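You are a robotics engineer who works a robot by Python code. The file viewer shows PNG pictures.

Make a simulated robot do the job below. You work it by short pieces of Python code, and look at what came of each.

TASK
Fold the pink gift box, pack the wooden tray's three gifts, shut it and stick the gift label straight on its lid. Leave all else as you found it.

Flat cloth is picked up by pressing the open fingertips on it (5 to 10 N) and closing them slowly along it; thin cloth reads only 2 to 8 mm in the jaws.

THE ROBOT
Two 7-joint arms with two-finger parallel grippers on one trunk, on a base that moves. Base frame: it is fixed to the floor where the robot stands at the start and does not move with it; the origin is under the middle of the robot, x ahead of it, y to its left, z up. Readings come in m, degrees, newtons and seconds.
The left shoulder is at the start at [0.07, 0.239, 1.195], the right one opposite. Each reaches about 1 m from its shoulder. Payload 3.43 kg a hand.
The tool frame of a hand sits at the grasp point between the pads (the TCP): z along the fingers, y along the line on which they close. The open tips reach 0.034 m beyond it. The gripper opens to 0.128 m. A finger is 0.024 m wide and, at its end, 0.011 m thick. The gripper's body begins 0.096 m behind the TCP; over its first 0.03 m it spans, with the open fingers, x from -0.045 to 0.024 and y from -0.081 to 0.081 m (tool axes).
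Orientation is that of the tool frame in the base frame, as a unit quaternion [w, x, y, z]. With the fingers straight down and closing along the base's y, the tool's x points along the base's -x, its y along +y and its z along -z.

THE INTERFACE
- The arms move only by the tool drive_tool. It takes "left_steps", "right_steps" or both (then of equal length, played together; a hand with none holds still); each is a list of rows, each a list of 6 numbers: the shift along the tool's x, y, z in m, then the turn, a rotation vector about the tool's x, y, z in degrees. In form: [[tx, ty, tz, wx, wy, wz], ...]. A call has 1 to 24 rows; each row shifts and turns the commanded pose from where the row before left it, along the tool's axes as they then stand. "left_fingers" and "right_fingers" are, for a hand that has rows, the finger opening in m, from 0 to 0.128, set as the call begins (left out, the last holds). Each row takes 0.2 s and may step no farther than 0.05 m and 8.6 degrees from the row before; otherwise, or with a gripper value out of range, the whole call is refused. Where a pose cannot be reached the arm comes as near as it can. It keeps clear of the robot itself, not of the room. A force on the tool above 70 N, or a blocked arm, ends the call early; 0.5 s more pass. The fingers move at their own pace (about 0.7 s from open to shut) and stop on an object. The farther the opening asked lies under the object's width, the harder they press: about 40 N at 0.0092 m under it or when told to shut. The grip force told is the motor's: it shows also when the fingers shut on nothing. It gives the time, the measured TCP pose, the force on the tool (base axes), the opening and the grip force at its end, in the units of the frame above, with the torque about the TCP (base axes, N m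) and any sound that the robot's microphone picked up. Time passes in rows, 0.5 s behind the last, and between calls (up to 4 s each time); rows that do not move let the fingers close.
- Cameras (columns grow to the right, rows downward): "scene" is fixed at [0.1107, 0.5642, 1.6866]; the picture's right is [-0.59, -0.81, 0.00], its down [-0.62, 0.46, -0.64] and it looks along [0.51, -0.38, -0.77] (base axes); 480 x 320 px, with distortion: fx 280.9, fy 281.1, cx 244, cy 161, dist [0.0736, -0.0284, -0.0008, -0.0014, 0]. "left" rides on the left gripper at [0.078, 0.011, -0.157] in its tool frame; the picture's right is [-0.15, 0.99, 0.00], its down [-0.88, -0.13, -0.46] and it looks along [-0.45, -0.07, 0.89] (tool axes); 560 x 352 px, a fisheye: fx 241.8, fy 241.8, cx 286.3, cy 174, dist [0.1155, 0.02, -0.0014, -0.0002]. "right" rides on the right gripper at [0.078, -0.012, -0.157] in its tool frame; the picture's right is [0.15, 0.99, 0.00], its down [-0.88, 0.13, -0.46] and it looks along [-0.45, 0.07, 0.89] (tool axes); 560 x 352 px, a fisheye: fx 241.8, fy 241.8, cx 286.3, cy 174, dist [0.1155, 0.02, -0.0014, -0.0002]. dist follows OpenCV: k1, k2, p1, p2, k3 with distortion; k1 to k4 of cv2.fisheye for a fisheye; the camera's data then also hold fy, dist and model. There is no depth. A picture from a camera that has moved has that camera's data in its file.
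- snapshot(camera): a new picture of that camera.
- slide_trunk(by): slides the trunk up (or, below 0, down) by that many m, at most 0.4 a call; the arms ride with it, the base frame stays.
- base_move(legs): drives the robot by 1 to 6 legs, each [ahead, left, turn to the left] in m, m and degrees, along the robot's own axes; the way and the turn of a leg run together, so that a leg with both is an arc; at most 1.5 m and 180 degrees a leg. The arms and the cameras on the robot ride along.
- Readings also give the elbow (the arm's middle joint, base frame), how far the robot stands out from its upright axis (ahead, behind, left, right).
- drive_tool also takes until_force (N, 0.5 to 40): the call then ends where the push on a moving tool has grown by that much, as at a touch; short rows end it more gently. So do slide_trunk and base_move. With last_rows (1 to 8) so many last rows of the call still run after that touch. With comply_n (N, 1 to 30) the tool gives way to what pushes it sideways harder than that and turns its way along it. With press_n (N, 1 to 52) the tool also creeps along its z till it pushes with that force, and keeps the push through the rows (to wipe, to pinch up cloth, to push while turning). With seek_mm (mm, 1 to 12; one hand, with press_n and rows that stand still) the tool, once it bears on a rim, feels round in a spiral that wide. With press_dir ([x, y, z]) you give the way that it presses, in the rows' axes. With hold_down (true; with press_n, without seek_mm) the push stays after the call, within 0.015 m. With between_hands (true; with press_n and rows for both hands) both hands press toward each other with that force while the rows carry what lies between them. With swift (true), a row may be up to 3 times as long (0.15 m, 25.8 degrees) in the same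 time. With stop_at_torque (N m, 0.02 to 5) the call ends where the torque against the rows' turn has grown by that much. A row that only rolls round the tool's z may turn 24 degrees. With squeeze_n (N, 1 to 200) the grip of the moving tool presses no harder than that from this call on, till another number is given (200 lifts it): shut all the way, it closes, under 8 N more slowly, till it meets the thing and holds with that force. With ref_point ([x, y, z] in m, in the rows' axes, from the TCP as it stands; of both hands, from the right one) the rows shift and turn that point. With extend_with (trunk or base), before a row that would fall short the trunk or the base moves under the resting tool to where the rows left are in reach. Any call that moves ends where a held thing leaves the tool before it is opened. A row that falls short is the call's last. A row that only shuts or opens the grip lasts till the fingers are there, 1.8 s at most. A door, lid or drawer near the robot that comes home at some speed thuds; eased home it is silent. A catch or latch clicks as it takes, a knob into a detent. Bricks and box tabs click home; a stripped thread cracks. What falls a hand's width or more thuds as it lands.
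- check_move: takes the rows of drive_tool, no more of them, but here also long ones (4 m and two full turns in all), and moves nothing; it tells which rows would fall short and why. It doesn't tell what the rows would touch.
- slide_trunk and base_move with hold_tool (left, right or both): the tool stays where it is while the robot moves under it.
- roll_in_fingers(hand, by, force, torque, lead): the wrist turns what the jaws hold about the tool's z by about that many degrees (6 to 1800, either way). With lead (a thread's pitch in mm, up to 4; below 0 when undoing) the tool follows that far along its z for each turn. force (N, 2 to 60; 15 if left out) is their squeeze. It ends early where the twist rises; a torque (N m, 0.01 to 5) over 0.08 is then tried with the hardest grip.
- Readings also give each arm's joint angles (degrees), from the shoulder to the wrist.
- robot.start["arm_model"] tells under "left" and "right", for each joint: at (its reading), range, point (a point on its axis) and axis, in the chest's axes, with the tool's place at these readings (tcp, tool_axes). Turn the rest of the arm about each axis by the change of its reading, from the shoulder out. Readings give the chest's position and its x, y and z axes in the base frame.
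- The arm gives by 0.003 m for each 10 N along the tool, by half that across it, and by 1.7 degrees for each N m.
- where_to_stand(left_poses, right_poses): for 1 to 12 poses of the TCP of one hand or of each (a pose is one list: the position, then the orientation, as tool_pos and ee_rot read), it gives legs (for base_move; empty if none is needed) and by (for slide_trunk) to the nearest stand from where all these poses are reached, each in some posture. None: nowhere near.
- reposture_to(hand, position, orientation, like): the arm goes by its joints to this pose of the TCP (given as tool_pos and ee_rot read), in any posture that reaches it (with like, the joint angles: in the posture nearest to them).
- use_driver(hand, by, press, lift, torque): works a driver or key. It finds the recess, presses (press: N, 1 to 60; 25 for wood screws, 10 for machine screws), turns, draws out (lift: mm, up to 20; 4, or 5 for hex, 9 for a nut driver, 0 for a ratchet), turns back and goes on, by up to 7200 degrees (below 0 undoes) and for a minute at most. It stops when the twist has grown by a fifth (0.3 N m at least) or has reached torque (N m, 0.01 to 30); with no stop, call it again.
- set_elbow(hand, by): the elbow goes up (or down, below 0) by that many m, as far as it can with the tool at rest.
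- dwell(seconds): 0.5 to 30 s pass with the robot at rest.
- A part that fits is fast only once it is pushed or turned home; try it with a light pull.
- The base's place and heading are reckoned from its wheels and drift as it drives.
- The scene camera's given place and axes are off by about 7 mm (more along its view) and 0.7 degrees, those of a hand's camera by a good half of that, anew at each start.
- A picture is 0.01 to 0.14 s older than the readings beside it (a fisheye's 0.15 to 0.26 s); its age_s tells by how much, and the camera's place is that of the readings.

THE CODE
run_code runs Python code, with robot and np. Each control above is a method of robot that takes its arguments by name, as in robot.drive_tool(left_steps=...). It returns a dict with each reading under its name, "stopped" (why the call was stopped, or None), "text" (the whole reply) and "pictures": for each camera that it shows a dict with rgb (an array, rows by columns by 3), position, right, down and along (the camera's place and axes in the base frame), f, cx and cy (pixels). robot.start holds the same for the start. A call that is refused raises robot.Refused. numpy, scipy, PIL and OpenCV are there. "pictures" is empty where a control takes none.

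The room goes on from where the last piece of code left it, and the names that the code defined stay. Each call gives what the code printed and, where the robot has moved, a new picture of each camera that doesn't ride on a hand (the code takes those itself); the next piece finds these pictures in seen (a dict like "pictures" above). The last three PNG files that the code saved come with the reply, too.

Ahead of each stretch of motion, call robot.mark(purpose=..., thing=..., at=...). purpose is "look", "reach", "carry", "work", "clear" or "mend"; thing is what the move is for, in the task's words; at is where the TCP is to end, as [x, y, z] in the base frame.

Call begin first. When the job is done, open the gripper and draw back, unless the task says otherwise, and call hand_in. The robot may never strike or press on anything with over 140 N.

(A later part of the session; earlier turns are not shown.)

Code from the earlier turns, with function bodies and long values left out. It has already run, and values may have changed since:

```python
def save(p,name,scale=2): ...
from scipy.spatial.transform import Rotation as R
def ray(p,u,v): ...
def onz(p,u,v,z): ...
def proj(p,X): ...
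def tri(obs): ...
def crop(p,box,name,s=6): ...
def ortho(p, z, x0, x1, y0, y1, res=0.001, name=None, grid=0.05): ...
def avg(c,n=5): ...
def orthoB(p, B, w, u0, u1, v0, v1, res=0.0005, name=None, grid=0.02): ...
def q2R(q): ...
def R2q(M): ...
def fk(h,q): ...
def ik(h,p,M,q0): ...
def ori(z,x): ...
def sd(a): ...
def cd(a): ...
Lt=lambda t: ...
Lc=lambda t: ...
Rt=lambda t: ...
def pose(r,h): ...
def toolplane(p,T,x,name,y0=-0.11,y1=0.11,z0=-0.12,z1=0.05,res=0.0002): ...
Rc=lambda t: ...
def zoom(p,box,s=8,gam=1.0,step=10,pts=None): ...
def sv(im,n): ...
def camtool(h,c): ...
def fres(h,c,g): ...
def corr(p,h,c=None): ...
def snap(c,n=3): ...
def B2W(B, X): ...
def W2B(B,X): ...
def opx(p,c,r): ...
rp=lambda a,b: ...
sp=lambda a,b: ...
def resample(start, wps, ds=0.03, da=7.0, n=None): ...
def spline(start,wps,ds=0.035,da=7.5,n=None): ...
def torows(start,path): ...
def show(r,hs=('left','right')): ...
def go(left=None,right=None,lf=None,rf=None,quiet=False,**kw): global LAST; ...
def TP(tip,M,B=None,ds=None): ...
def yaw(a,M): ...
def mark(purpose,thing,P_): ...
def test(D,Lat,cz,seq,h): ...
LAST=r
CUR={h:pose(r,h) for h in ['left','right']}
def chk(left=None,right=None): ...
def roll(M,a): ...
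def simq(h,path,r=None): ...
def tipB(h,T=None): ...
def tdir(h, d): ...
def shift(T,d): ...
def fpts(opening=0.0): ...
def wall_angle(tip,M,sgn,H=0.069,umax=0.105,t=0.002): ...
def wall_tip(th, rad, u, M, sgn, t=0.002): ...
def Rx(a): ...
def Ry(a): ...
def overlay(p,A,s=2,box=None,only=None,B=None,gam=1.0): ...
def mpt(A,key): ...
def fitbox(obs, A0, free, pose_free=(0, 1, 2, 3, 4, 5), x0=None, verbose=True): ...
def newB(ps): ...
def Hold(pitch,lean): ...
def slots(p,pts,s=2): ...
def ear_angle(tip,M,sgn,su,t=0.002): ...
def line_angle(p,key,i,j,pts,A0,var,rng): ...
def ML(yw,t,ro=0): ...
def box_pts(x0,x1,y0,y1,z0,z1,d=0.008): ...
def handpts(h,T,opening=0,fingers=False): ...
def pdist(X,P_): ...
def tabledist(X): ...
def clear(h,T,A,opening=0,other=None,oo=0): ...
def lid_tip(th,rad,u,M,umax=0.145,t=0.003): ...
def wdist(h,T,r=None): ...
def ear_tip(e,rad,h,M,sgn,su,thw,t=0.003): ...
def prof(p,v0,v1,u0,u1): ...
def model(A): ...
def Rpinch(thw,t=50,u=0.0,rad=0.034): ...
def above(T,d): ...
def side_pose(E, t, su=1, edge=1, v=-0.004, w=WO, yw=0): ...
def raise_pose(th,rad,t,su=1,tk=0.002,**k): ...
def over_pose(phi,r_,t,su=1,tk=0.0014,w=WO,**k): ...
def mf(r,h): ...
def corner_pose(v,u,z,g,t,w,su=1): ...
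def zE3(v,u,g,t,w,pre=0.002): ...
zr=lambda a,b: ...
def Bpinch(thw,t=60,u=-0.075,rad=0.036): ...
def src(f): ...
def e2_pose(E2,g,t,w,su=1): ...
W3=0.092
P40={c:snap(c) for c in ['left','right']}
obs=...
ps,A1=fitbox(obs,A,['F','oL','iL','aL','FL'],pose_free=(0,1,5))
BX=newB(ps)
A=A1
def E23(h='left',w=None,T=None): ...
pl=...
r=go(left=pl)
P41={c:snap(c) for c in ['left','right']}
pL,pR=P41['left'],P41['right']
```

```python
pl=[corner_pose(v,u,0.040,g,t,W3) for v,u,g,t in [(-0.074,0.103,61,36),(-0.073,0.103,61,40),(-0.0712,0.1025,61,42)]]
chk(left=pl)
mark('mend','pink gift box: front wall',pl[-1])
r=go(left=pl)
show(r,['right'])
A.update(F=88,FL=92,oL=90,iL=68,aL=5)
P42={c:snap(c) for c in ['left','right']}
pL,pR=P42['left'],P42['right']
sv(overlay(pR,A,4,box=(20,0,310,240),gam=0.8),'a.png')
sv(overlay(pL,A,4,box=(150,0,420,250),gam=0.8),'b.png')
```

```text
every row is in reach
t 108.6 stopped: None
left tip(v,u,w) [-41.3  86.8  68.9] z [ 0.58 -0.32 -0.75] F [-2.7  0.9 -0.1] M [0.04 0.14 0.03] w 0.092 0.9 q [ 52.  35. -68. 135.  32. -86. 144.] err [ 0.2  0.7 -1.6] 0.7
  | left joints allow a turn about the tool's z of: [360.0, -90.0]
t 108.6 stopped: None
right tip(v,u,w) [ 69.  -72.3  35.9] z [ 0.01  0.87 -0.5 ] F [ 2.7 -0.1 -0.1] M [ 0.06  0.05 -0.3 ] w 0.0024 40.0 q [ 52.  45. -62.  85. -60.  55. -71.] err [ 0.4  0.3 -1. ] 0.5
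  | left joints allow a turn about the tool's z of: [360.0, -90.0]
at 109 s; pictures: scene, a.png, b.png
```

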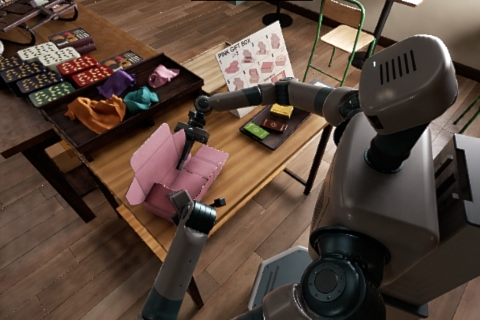

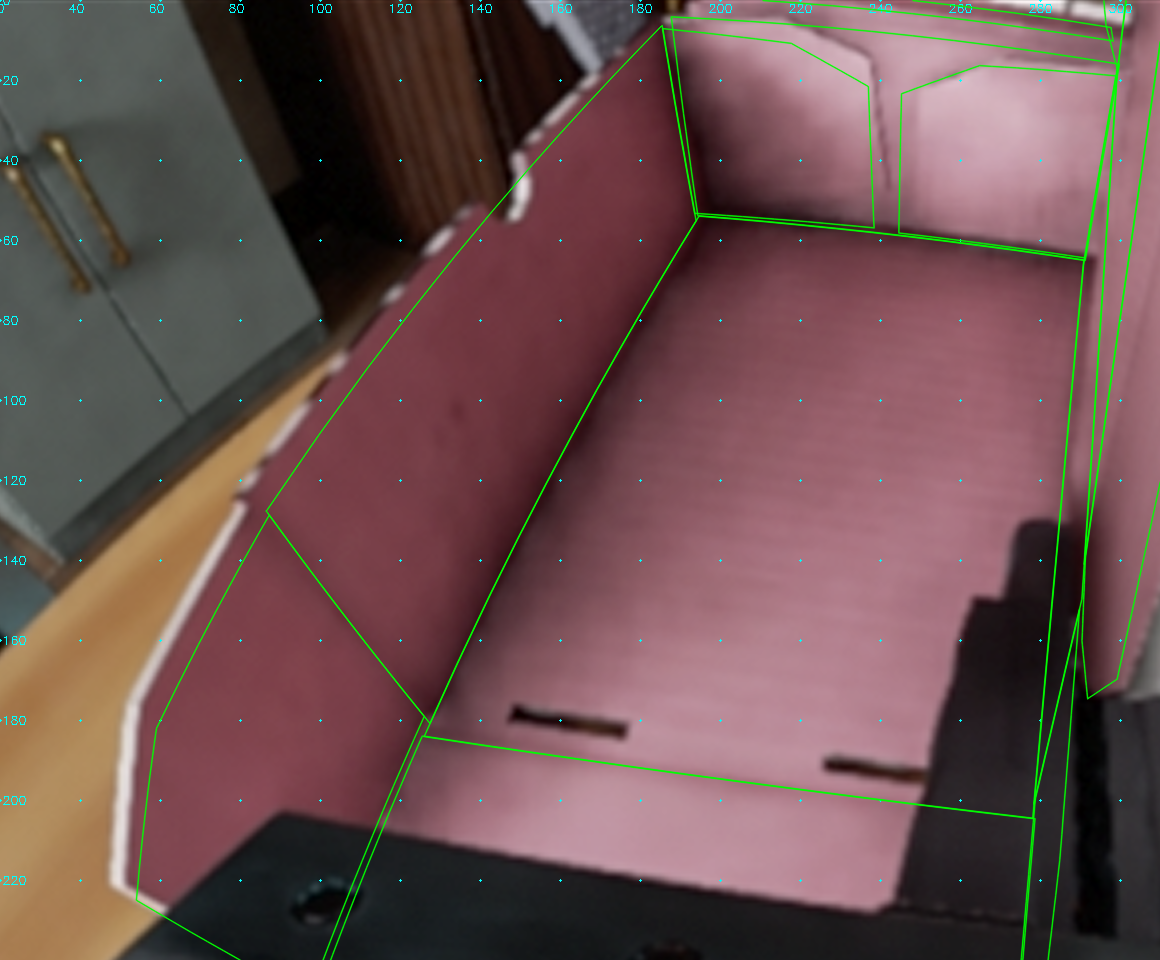

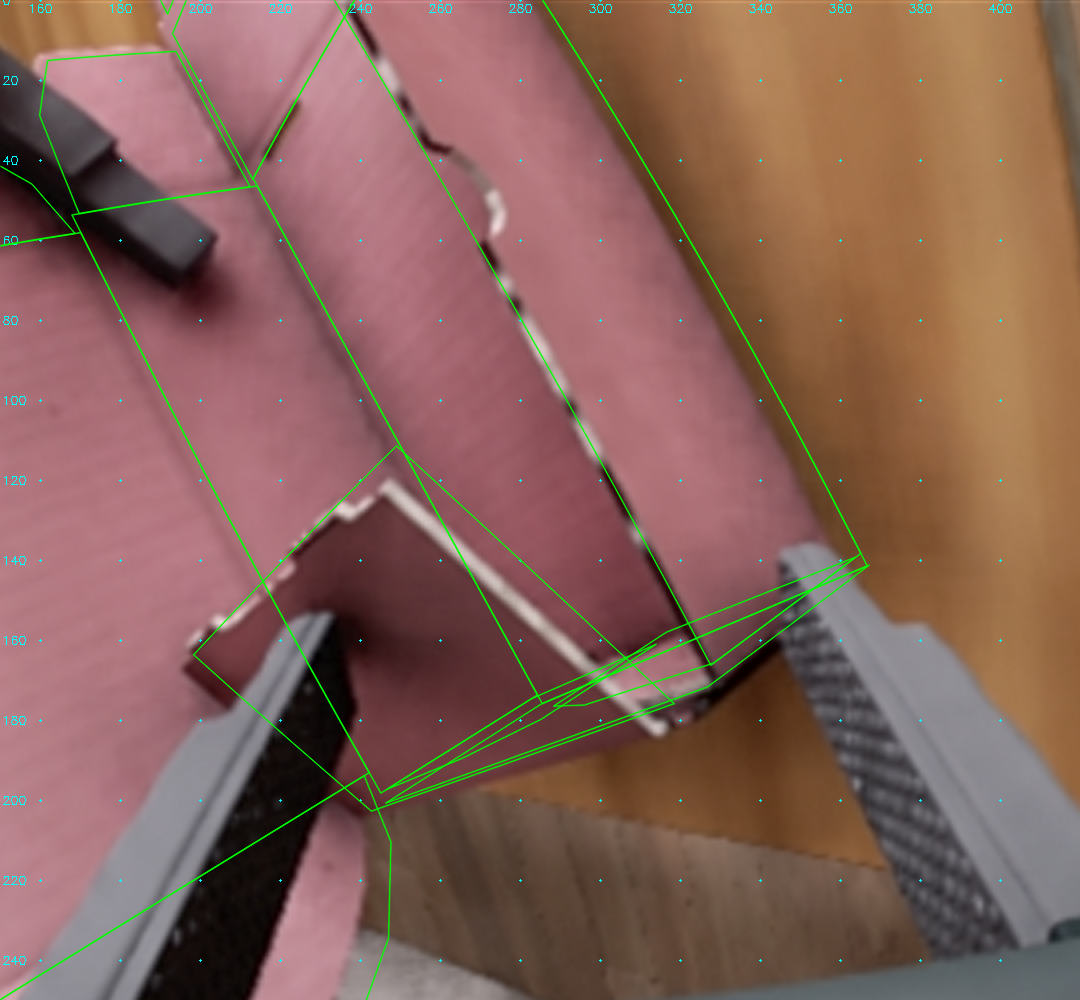

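```python
obs=[(pR,(-.0505,-.1005,0),147,178.3),(pR,(-.0225,-.1005,0),176.7,182.8),(pR,(.0225,-.1005,0),225.7,190.8),
 (pL,(.0225,-.1005,0),224.5,25),(pL,(.0505,-.1005,0),216.5,40),
 (pL,('F',2),329,169),(pR,('F',3),79.5,124),(pR,('FR',3),52.5,176),(pR,('FR',2),49,221),(pR,('F',2),184,4),(pR,('B',1),294,64),
 (pL,('iL',3),246.5,121),(pR,('iL',2),303,4),(pL,('iL',0),315.5,182.5),(pL,('iL',2),195.5,166),(pR,('FL',2),237.5,15),(pR,('BL',2),248,21),(pL,('BR',2),159.5,14)]
ps,A1=fitbox(obs,A,['F','oL','iL','aL'],pose_free=(0,1,5))
BX=newB(ps); A=A1
print(E23('left',W3),E23('left',W3,pose(LAST,'left'))); print(model(A)['FL'].round(4), model(A)['iL'].round(4))
sv(overlay(pL,A,6,box=(220,90,400,220),gam=0.8),'b.png')
```

```text
pose [ 3.1  0.5  0.   0.   0.  -1.5] {'F': 82.0, 'oL': 89.3, 'iL': 66.3, 'aL': -0.0} res [ 0.2 -0.3 -0.5 -0.   0.4 -0.2  2.5  0.9  2.2 -0.4  1.8 -0.8  1.5  0.8
  0.2  1.4 -0.8 -1.4  1.1  2.   0.7  3.3  0.   0.1 -0.4  0.2 -0.  -0.7
  0.4  0.7 -0.7  1.4  1.9  2.7  2.1 -0.4]
(array([-0.01622614,  0.06846911,  0.10156002]), array([-0.07685843,  0.10006167,  0.04      ]), np.float64(62.47815597250484), np.float64(41.999999999999986)) (array([-0.01583348,  0.06947763,  0.09932193]), array([-0.0772887 ,  0.10086045,  0.03847479]), np.float64(62.94833810673609), np.float64(41.4054434469206))
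[[-0.0689  0.1036  0.0017]
 [-0.0051  0.1013  0.0106]
 [-0.012   0.1013  0.0602]
 [-0.0369  0.1022  0.0688]
 [-0.0779  0.1036  0.0661]] [[-0.066   0.1079  0.0762]
 [ 0.066   0.1079  0.0762]
 [ 0.063   0.0455  0.1045]
 [-0.063   0.0455  0.1045]]
at 109 s; pictures: b.png
```

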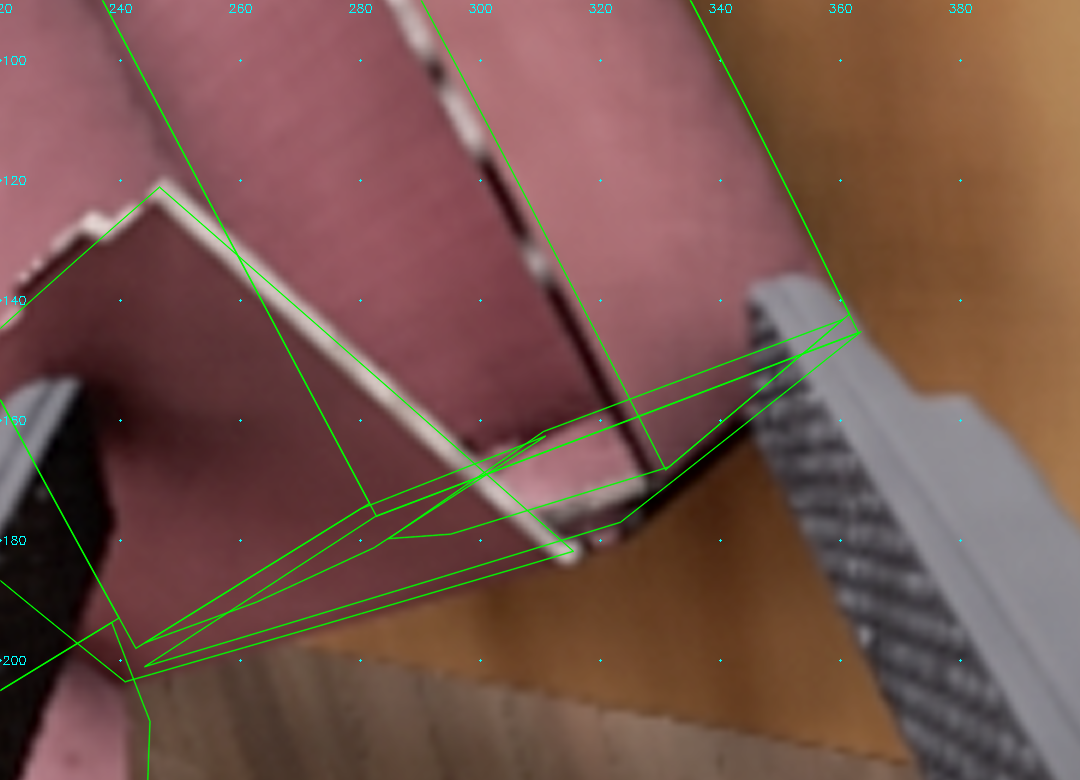

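```python
def gM(g,lv,lu,su=1):
    z=np.array([np.tan(np.radians(lv)),-su*np.tan(np.radians(lu)),-1.]); z/=np.linalg.norm(z)
    x=np.array([-cd(g),-su*sd(g),0.]); return ori(z,x)
def gp(v,u,z,g,lv,lu,w,su=1):
    M=gM(g,lv,lu,su); return TP(np.array([v,u*su,z])-su*M[:,1]*w/2,M)
wps=[gp(-0.0735,0.102,0.040,61,38,22,W3),gp(-0.0702,0.1032,0.040,60,37,21,W3)]
rl=spline(wps[-1],[gp(-0.0698,0.1035,0.036,60,25,11,W3),gp(-0.0695,0.1037,0.028,59,11,1,W3)],da=5)
pl=wps+rl
for p in pl: print(np.round(np.r_[E23('left',W3,p)[0],E23('left',W3,p)[1]]*1000))
print(clear('left',pl[-1],dict(A,iL=128,F=88),W3,CUR['right'],0.003))
chk(left=pl); simq('left',pl)
```

```text
[-13.  69. 101. -74. 102.  40.]
[ -9.  68.  99. -70. 103.  40.]
[ -5.  66.  93. -70. 103.  39.]
[ -2.  64.  86. -70. 103.  38.]
[  1.  63.  78. -70. 103.  36.]
[  3.  61.  70. -70. 104.  35.]
[  5.  59.  62. -70. 104.  33.]
[  7.  58.  53. -70. 104.  30.]
[  8.  57.  44. -69. 104.  28.]
body: lid 33 wL 35 tuck 35 | fing: FL 0 F 0 iL 0 | hands 115
every row is in reach
2 [ 56.  33. -69. 131.  38. -88. 140.] 0.0 elb [-0.25  0.47  0.19]
5 [ 61.  27. -70. 122.  50. -96. 138.] 0.0 elb [-0.21  0.44  0.21]
8 [  64.   21.  -71.  111.   59. -102.  134.] 0.0 elb [-0.18  0.4   0.22]
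at 109 s; pictures: scene
```

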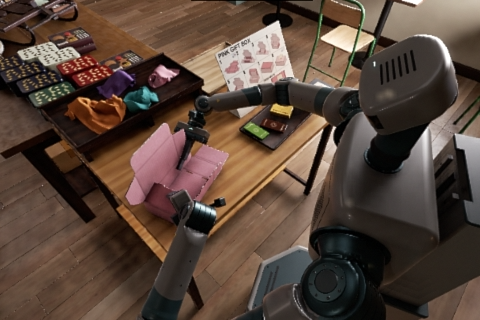

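```python
mark('work','pink gift box: left inner wall',pl[-1])
r=go(left=pl,until_force=13)
show(r,['right'])
A.update(F=87,iL=128,aL=20)
P43={c:snap(c) for c in ['left','right']}
pL,pR=P43['left'],P43['right']
sv(overlay(pR,A,4,box=(20,0,310,240),gam=0.8),'a.png')
sv(overlay(pL,A,4,box=(150,0,420,250),gam=0.8),'b.png')
```

```text
t 111.0 stopped: None
left tip(v,u,w) [-32.5  81.6  36.9] z [ 0.18 -0.01 -0.98] F [-3.   3.2  4.6] M [ 0.17  0.13 -0.01] w 0.0926 2.9 q [  64.   21.  -71.  111.   59. -103.  135.] err [-1.6  1.   1. ] 0.7
  | left joints allow a turn about the tool's z of: [320.0, -40.0]
t 111.0 stopped: None
right tip(v,u,w) [ 69.8 -70.8  36.7] z [ 0.    0.87 -0.5 ] F [ 4.  -2.5 -0.6] M [ 0.03 -0.09 -0.54] w 0.0024 39.3 q [ 52.  45. -62.  86. -61.  55. -71.] err [ 2.1  0.7 -0.2] 1.1
  | left joints allow a turn about the tool's z of: [320.0, -40.0]
at 111 s; pictures: scene, a.png, b.png
```

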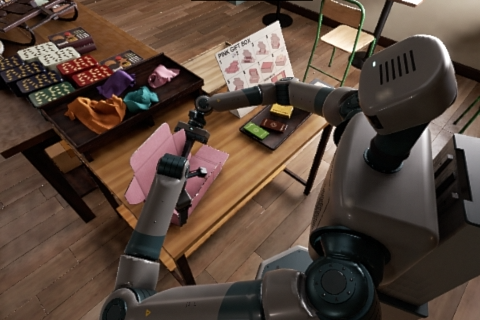

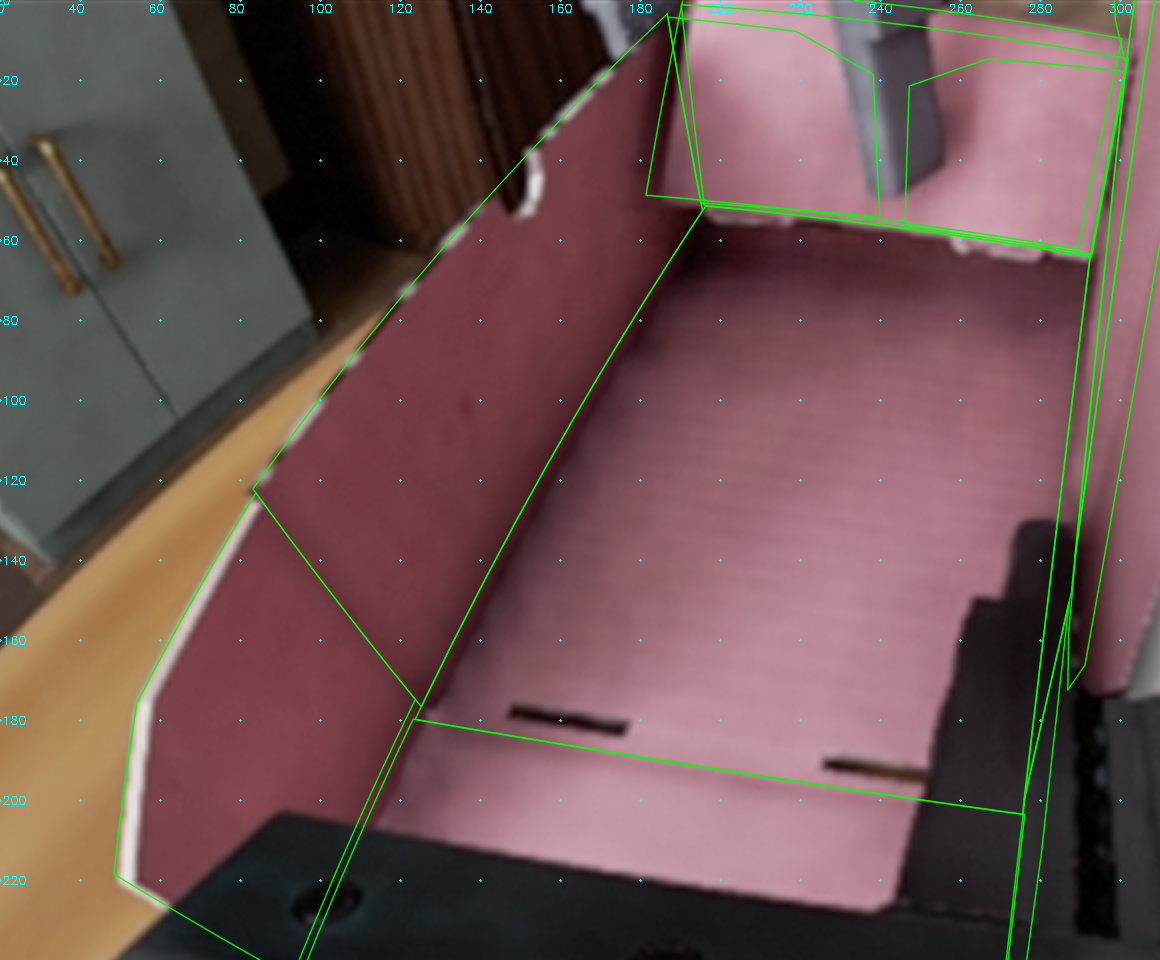

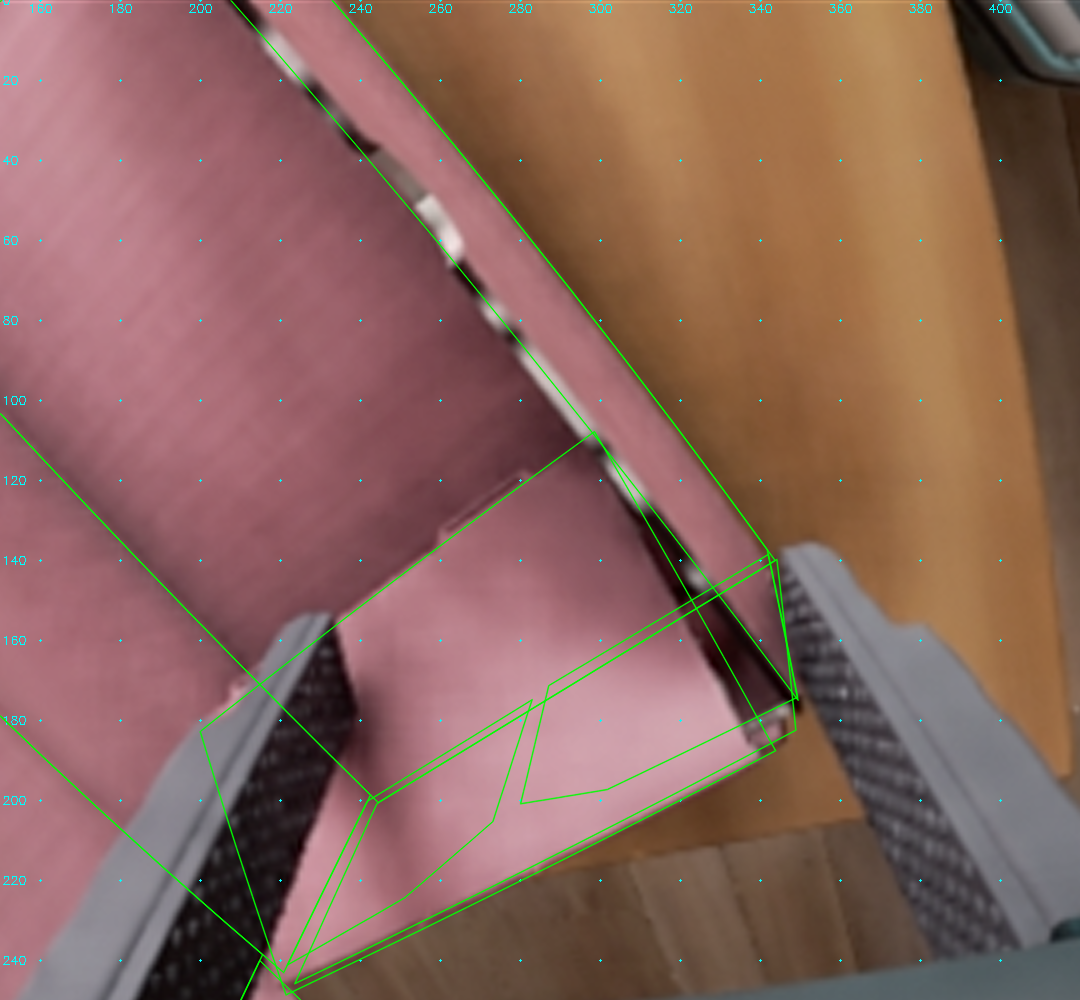

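```python
n=5
pl=[gp(-0.0695,0.1037+0.0008*k/n,0.028-0.003*k/n,59-4*k/n,11-3*k/n,1-k/n,W3+(0.046-W3)*k/n) for k in range(1,n+1)]
chk(left=pl)
mark('work','pink gift box: left inner wall',pl[-1])
r=go(left=pl,lf=0.044,squeeze_n=7)
show(r,['right'])
A.update(F=87,iL=160,aL=55)
P44={c:snap(c) for c in ['left','right']}
pL,pR=P44['left'],P44['right']
sv(overlay(pR,A,4,box=(20,0,310,240),gam=0.8),'a.png')
sv(overlay(pL,A,4,box=(150,0,420,250),gam=0.8),'b.png')
```

```text
every row is in reach
t 113.2 stopped: None
left tip(v,u,w) [-51.2  91.1  26.4] z [ 0.14  0.   -0.99] F [ 1.4 -4.   2. ] M [-0.18 -0.11 -0.15] w 0.0628 2.0 q [  67.   23.  -76.  113.   64. -100.  134.] err [-0.3 -0.4 -1.2] 0.3
  | left joints allow a turn about the tool's z of: [310.0, -40.0]
t 113.2 stopped: None
right tip(v,u,w) [ 68.2 -70.7  36.9] z [-0.01  0.87 -0.49] F [-0.8  4.   0.3] M [-0.14  0.11 -0.14] w 0.0024 40.1 q [ 52.  45. -62.  85. -60.  55. -72.] err [ 0.9  0.8 -0.1] 0.3
  | left joints allow a turn about the tool's z of: [310.0, -40.0]
at 115 s; pictures: scene, a.png, b.png
```

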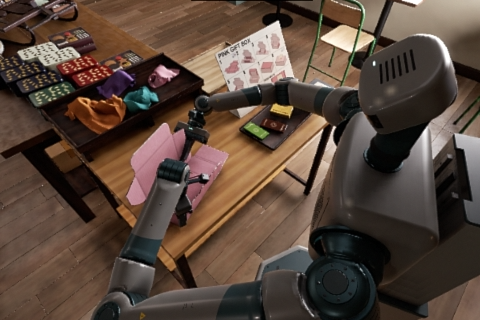

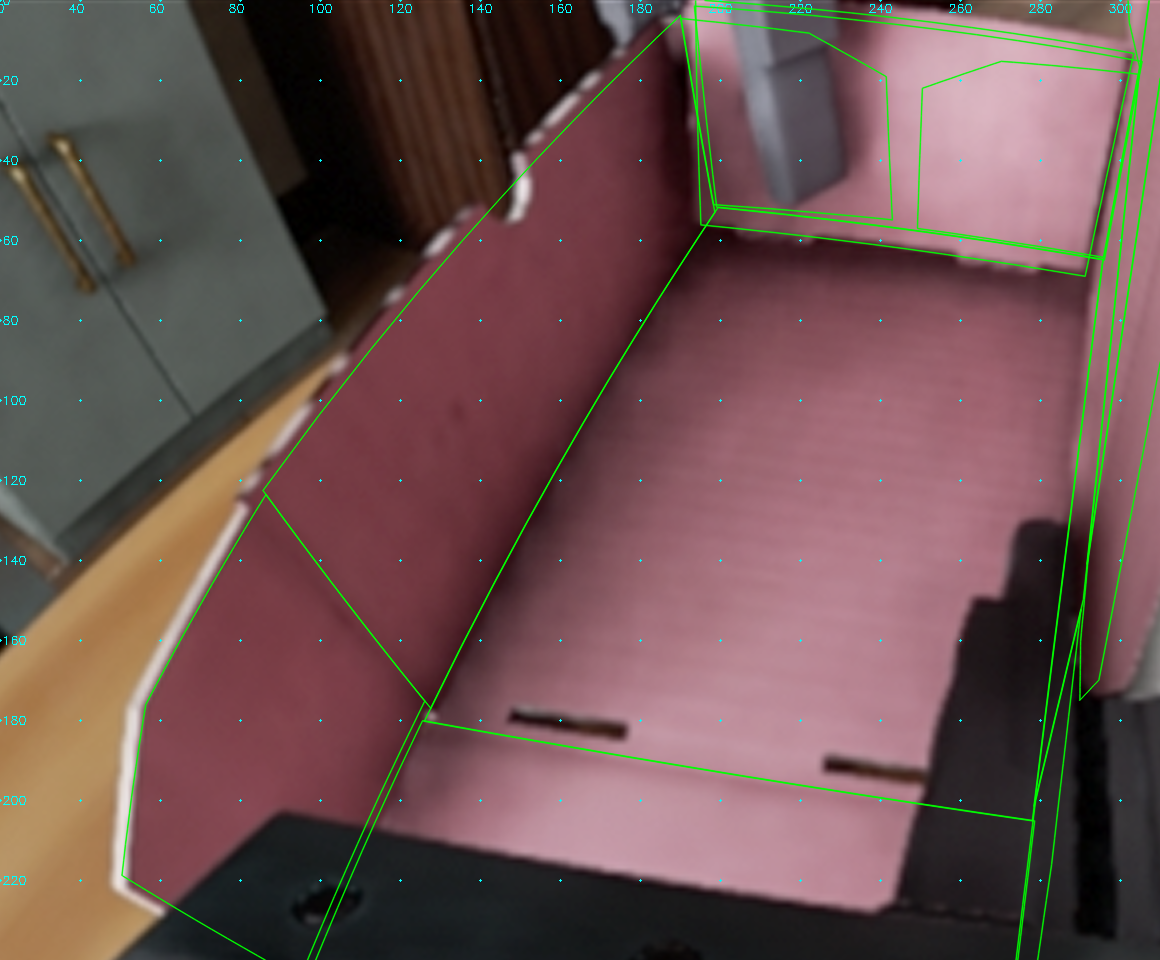

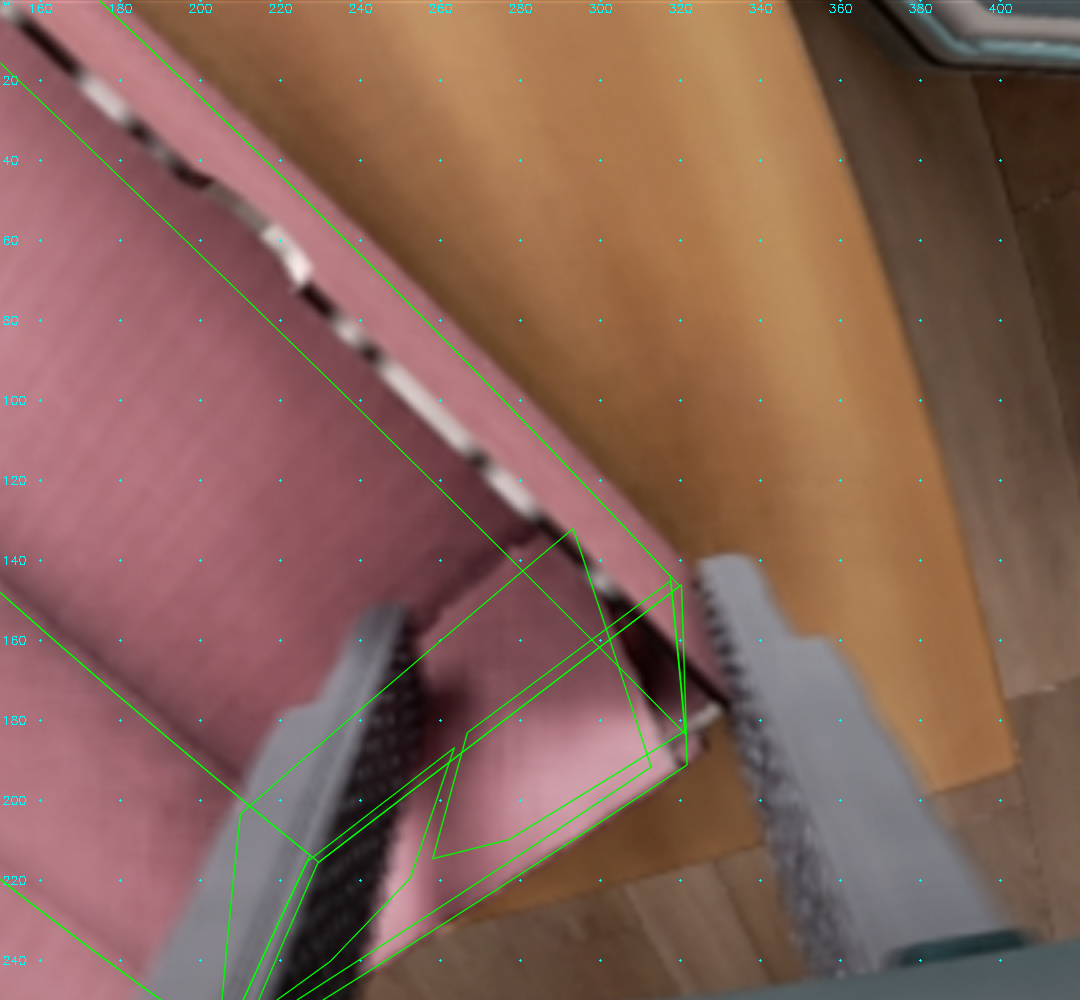

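```python
r=robot.dwell(seconds=0.5); LAST=r; show(r)
P45={c:snap(c) for c in ['left','right']}
pL,pR=P45['left'],P45['right']
sv(zoom(pR,(140,0,320,90),7,gam=0.8),'a.png')
sv(zoom(pL,(200,100,380,250),6,gam=0.8),'b.png')
```

```text
t 117.7 stopped: None
left tip(v,u,w) [-51.2  92.8  26.2] z [ 0.13 -0.   -0.99] F [-2.3 -0.6 -0.7] M [-0.07  0.07 -0.1 ] w 0.0514 5.2 q [  67.   23.  -76.  112.   64. -100.  133.] err [-0.1  1.5 -1.4] 0.6
right tip(v,u,w) [ 68.6 -70.9  36. ] z [-0.01  0.87 -0.5 ] F [ 3.  -0.5 -1.1] M [ 0.08  0.02 -0.3 ] w 0.0024 40.1 q [ 52.  45. -62.  85. -60.  55. -72.] err [ 1.1  0.6 -0.9] 0.7
  | left_mean force: [-2.65, -0.85, 0.35]
  | right_mean force: [2.83, 0.78, -0.24]
at 120 s; pictures: scene, a.png, b.png
```

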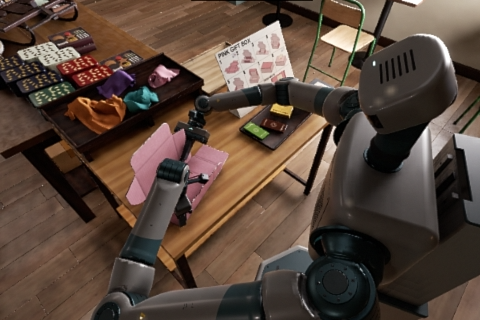

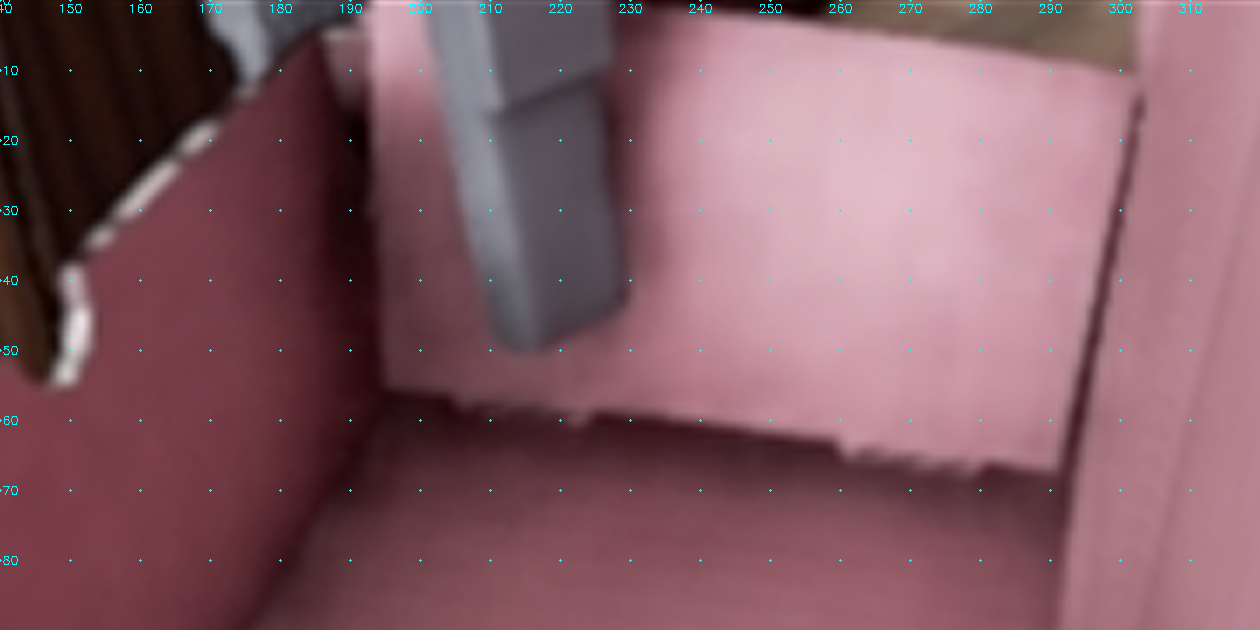

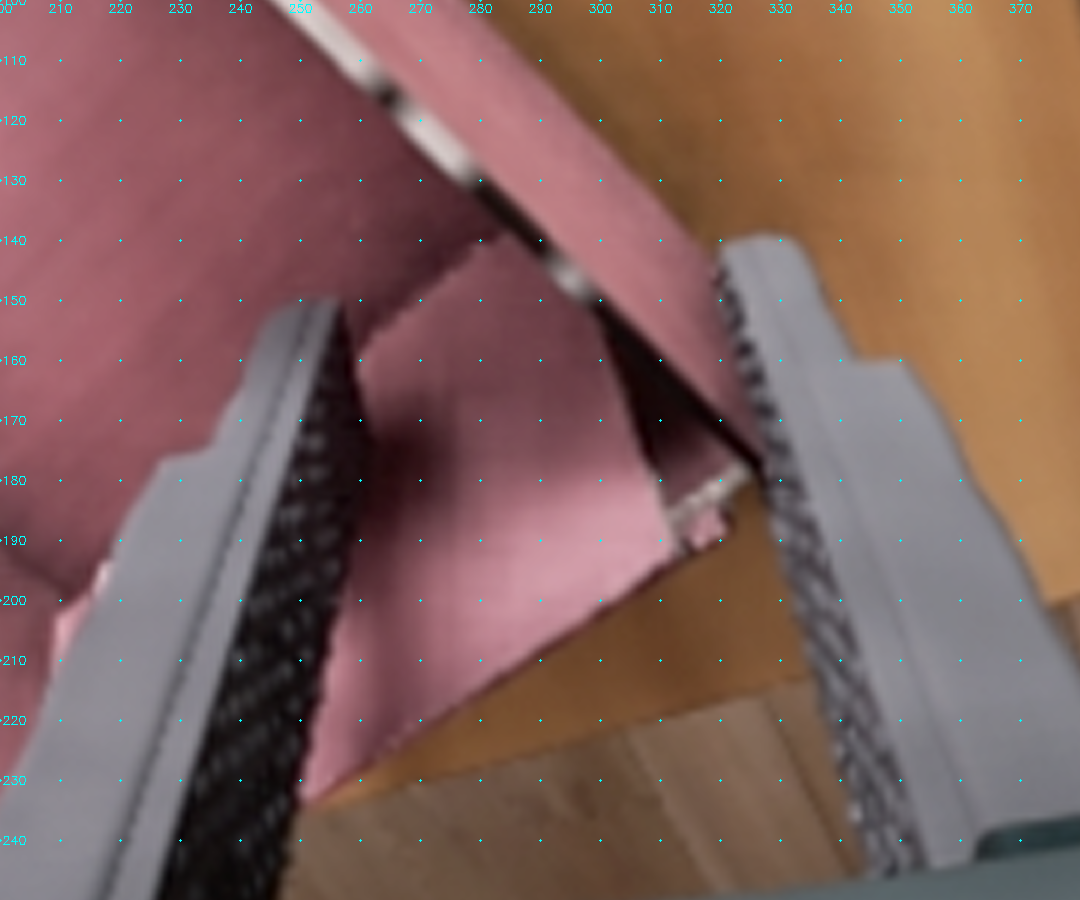

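```python
pl=[gp(-0.0705,0.105,0.025,55,5,0,0.034),gp(-0.0705,0.105,0.024,54,3,-0.5,0.028),gp(-0.0705,0.105,0.023,54,2,-1,0.026)]
pl+=[pl[-1]]*2
chk(left=pl)
mark('work','pink gift box: left inner wall',pl[-1])
r=go(left=pl,lf=0.0,squeeze_n=20)
show(r,['right'])
A.update(F=87,iL=178,aL=70)
P46={c:snap(c) for c in ['left','right']}
pL,pR=P46['left'],P46['right']
sv(zoom(pR,(140,0,320,90),7,gam=0.8),'a.png')
sv(zoom(pL,(200,100,380,250),6,gam=0.8),'b.png')
```

```text
every row is in reach
t 123.3 stopped: None
left tip(v,u,w) [-61.4  97.6  24. ] z [ 0.03  0.01 -1.  ] F [-5.1  2.7  3.4] M [-0.31 -0.24 -0.24] w 0.0311 11.9 q [  68.   23.  -77.  110.   70. -100.  131.] err [-1.4  0.5  0.8] 0.4
  | left_mean force: [-3.92, -1.09, 3.97]
  | right_mean force: [3.18, 0.69, -0.56]
  | left joints allow a turn about the tool's z of: [310.0, -50.0]
t 123.3 stopped: None
right tip(v,u,w) [ 69.7 -72.2  37.4] z [-0.    0.87 -0.5 ] F [ 4.2 -3.2 -1.7] M [ 0.13  0.01 -0.31] w 0.0024 39.9 q [ 52.  45. -62.  85. -60.  55. -72.] err [ 2.1 -0.8  0.5] 0.8
  | left_mean force: [-3.92, -1.09, 3.97]
  | right_mean force: [3.18, 0.69, -0.56]
  | left joints allow a turn about the tool's z of: [310.0, -50.0]
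at 125 s; pictures: scene, a.png, b.png
```

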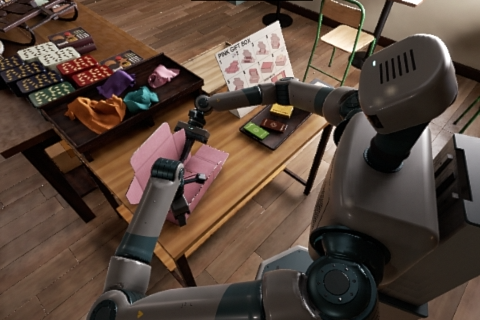

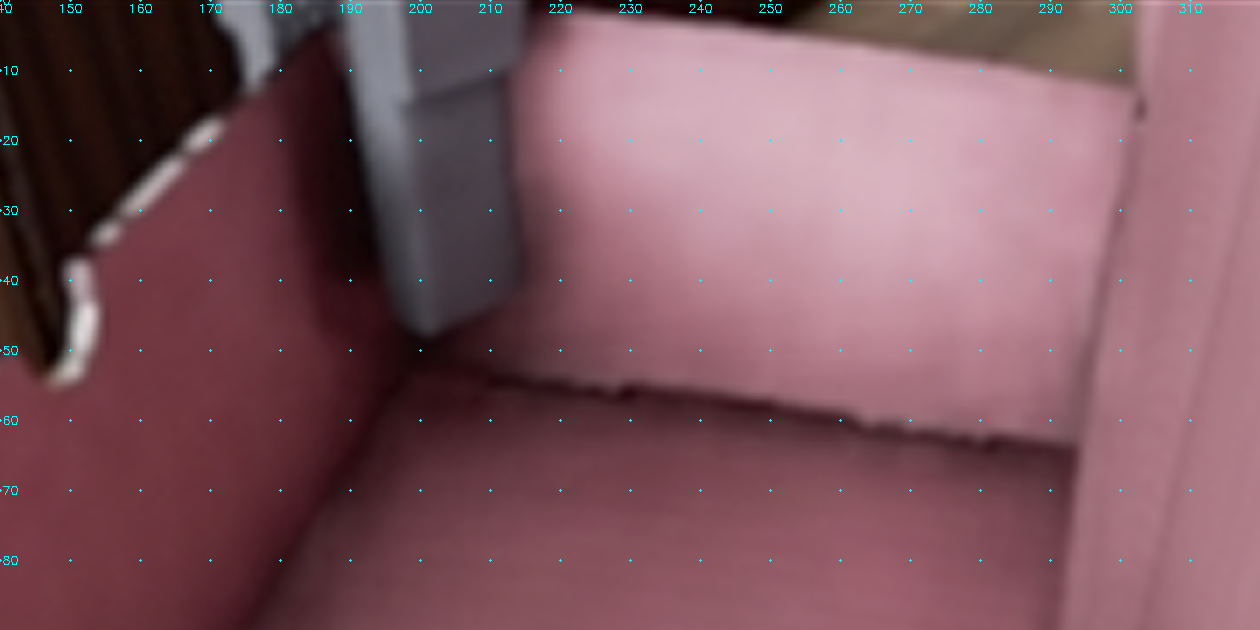

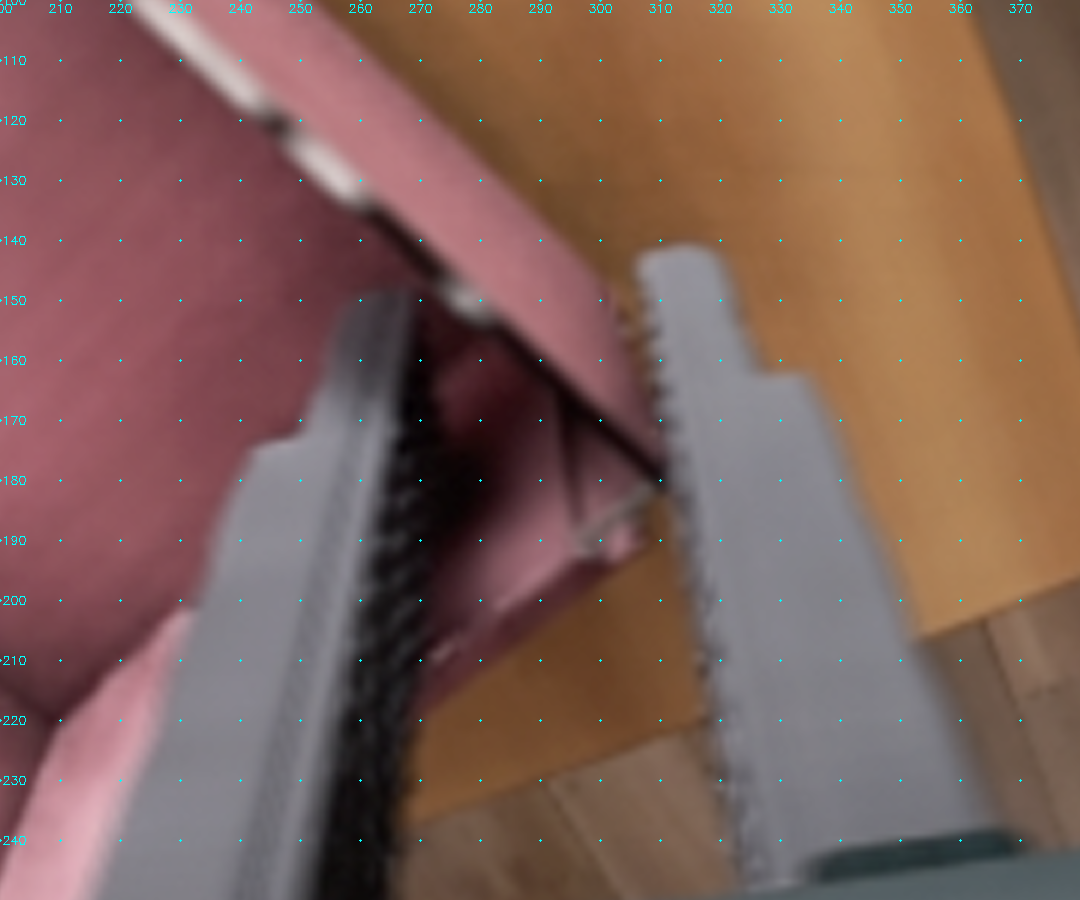

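```python
s=robot.snapshot(camera='right'); print(s['text'][:1500])
P47={c:snap(c,8) for c in ['left','right']}
pL,pR=P47['left'],P47['right']
sv(zoom(pR,(190,35,300,75),12,gam=0.7),'a.png')
sv(zoom(pL,(250,140,340,230),12,gam=0.7),'b.png')
sv(overlay(pL,A,3,box=(80,0,420,300),gam=0.8),'c.png')
```

```text
taken
at 132 s; pictures: a.png, b.png, c.png
```

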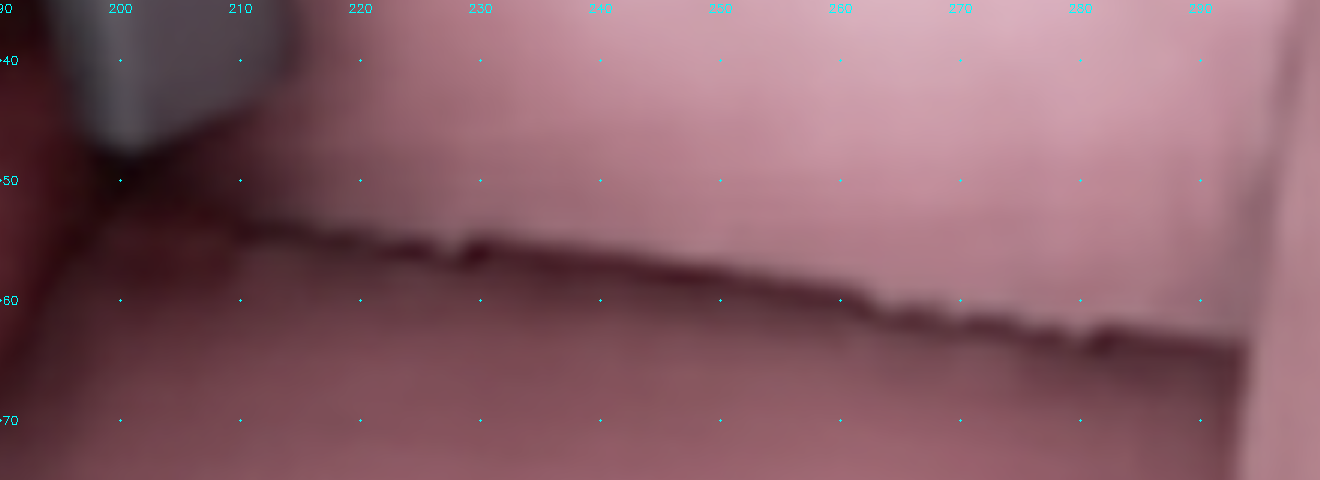

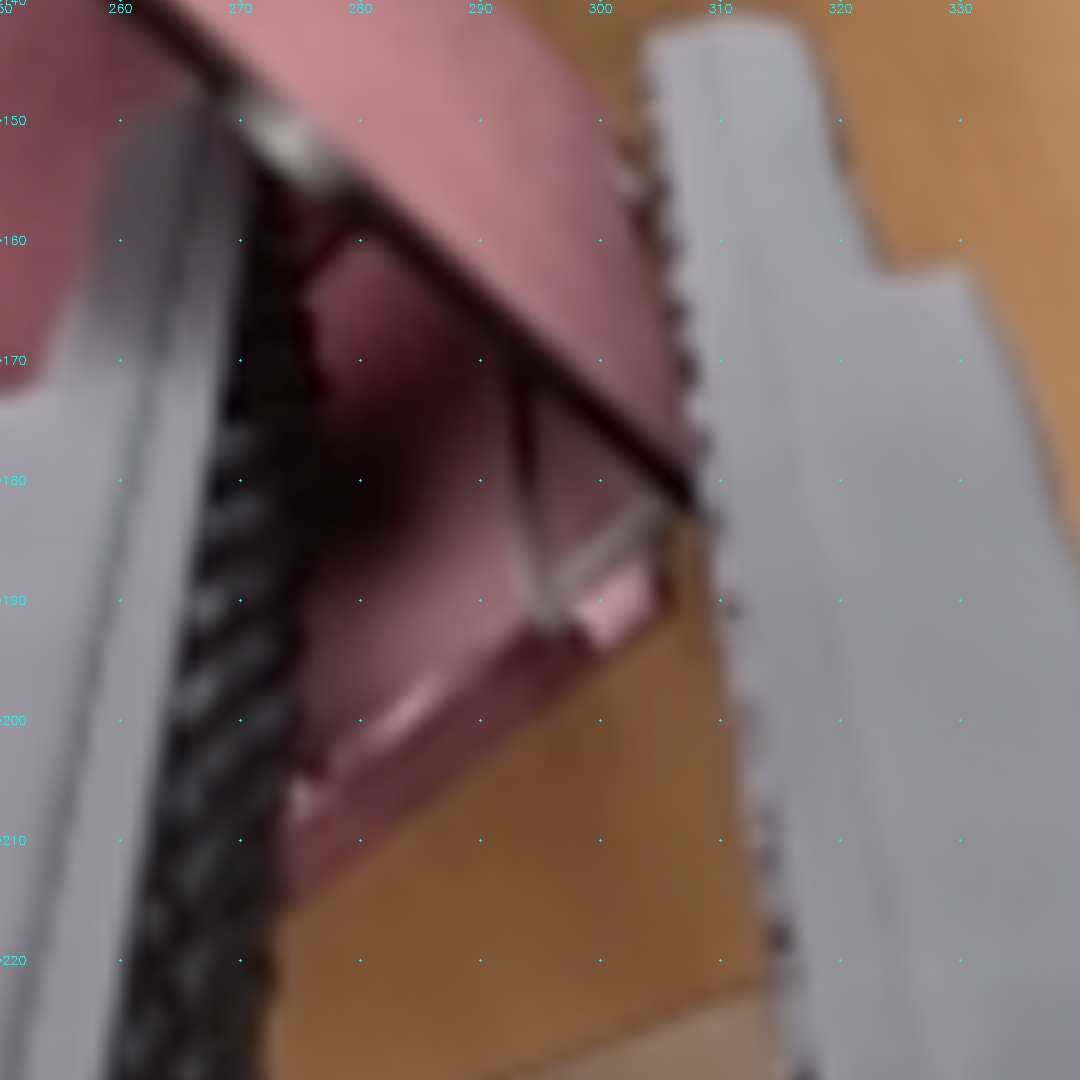

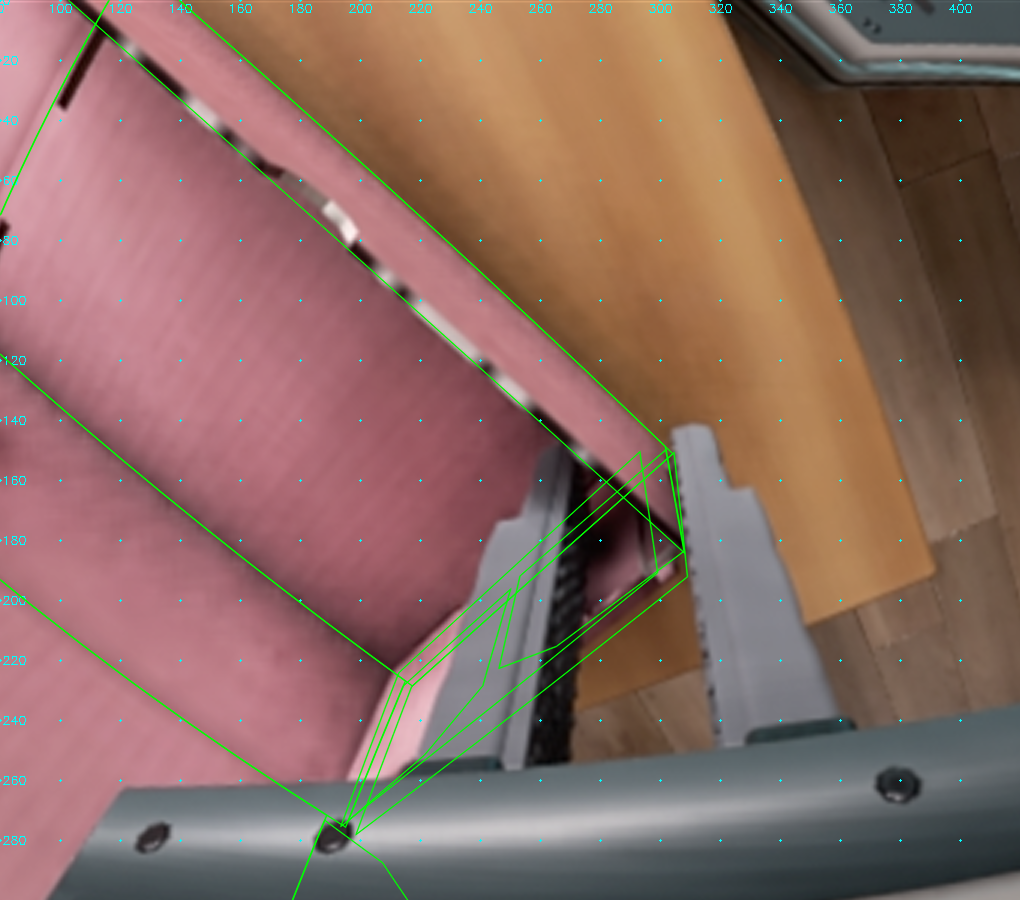

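```python
pl=[gp(-0.0705,0.1052,z,54,2,-1.5,0.026) for z in (0.020,0.017,0.014,0.011)]
pl+=[pl[-1]]*2
mark('work','pink gift box: left inner wall',pl[-1])
r=go(left=pl)
show(r,['right'])
P48={c:snap(c,5) for c in ['left','right']}
pL,pR=P48['left'],P48['right']
sv(zoom(pR,(140,0,320,90),7,gam=0.7),'a.png')
sv(zoom(pL,(220,130,350,250),9,gam=0.7),'b.png')
```

```text
t 133.8 stopped: None
left tip(v,u,w) [-63.   96.   17.2] z [ 0.03  0.03 -1.  ] F [-8.7  1.5 19. ] M [ 0.03 -0.03 -0.11] w 0.0212 17.3 q [  68.   23.  -78.  109.   70. -100.  131.] err [-2.8 -1.6  6.1] 0.4
  | left_mean force: [-10.47, -2.87, 20.47]
  | right_mean force: [6.59, -0.28, -1.01]
  | left joints allow a turn about the tool's z of: [310.0, -50.0]
t 133.8 stopped: None
right tip(v,u,w) [ 68.7 -74.3  36.9] z [ 0.    0.87 -0.5 ] F [ 5.2 -3.4 -0.8] M [-0.02 -0.06 -0.43] w 0.0024 40.2 q [ 52.  45. -62.  85. -61.  55. -71.] err [ 0.9 -2.8  0.1] 1.1
  | left_mean force: [-10.47, -2.87, 20.47]
  | right_mean force: [6.59, -0.28, -1.01]
  | left joints allow a turn about the tool's z of: [310.0, -50.0]
at 137 s; pictures: scene, a.png, b.png
```

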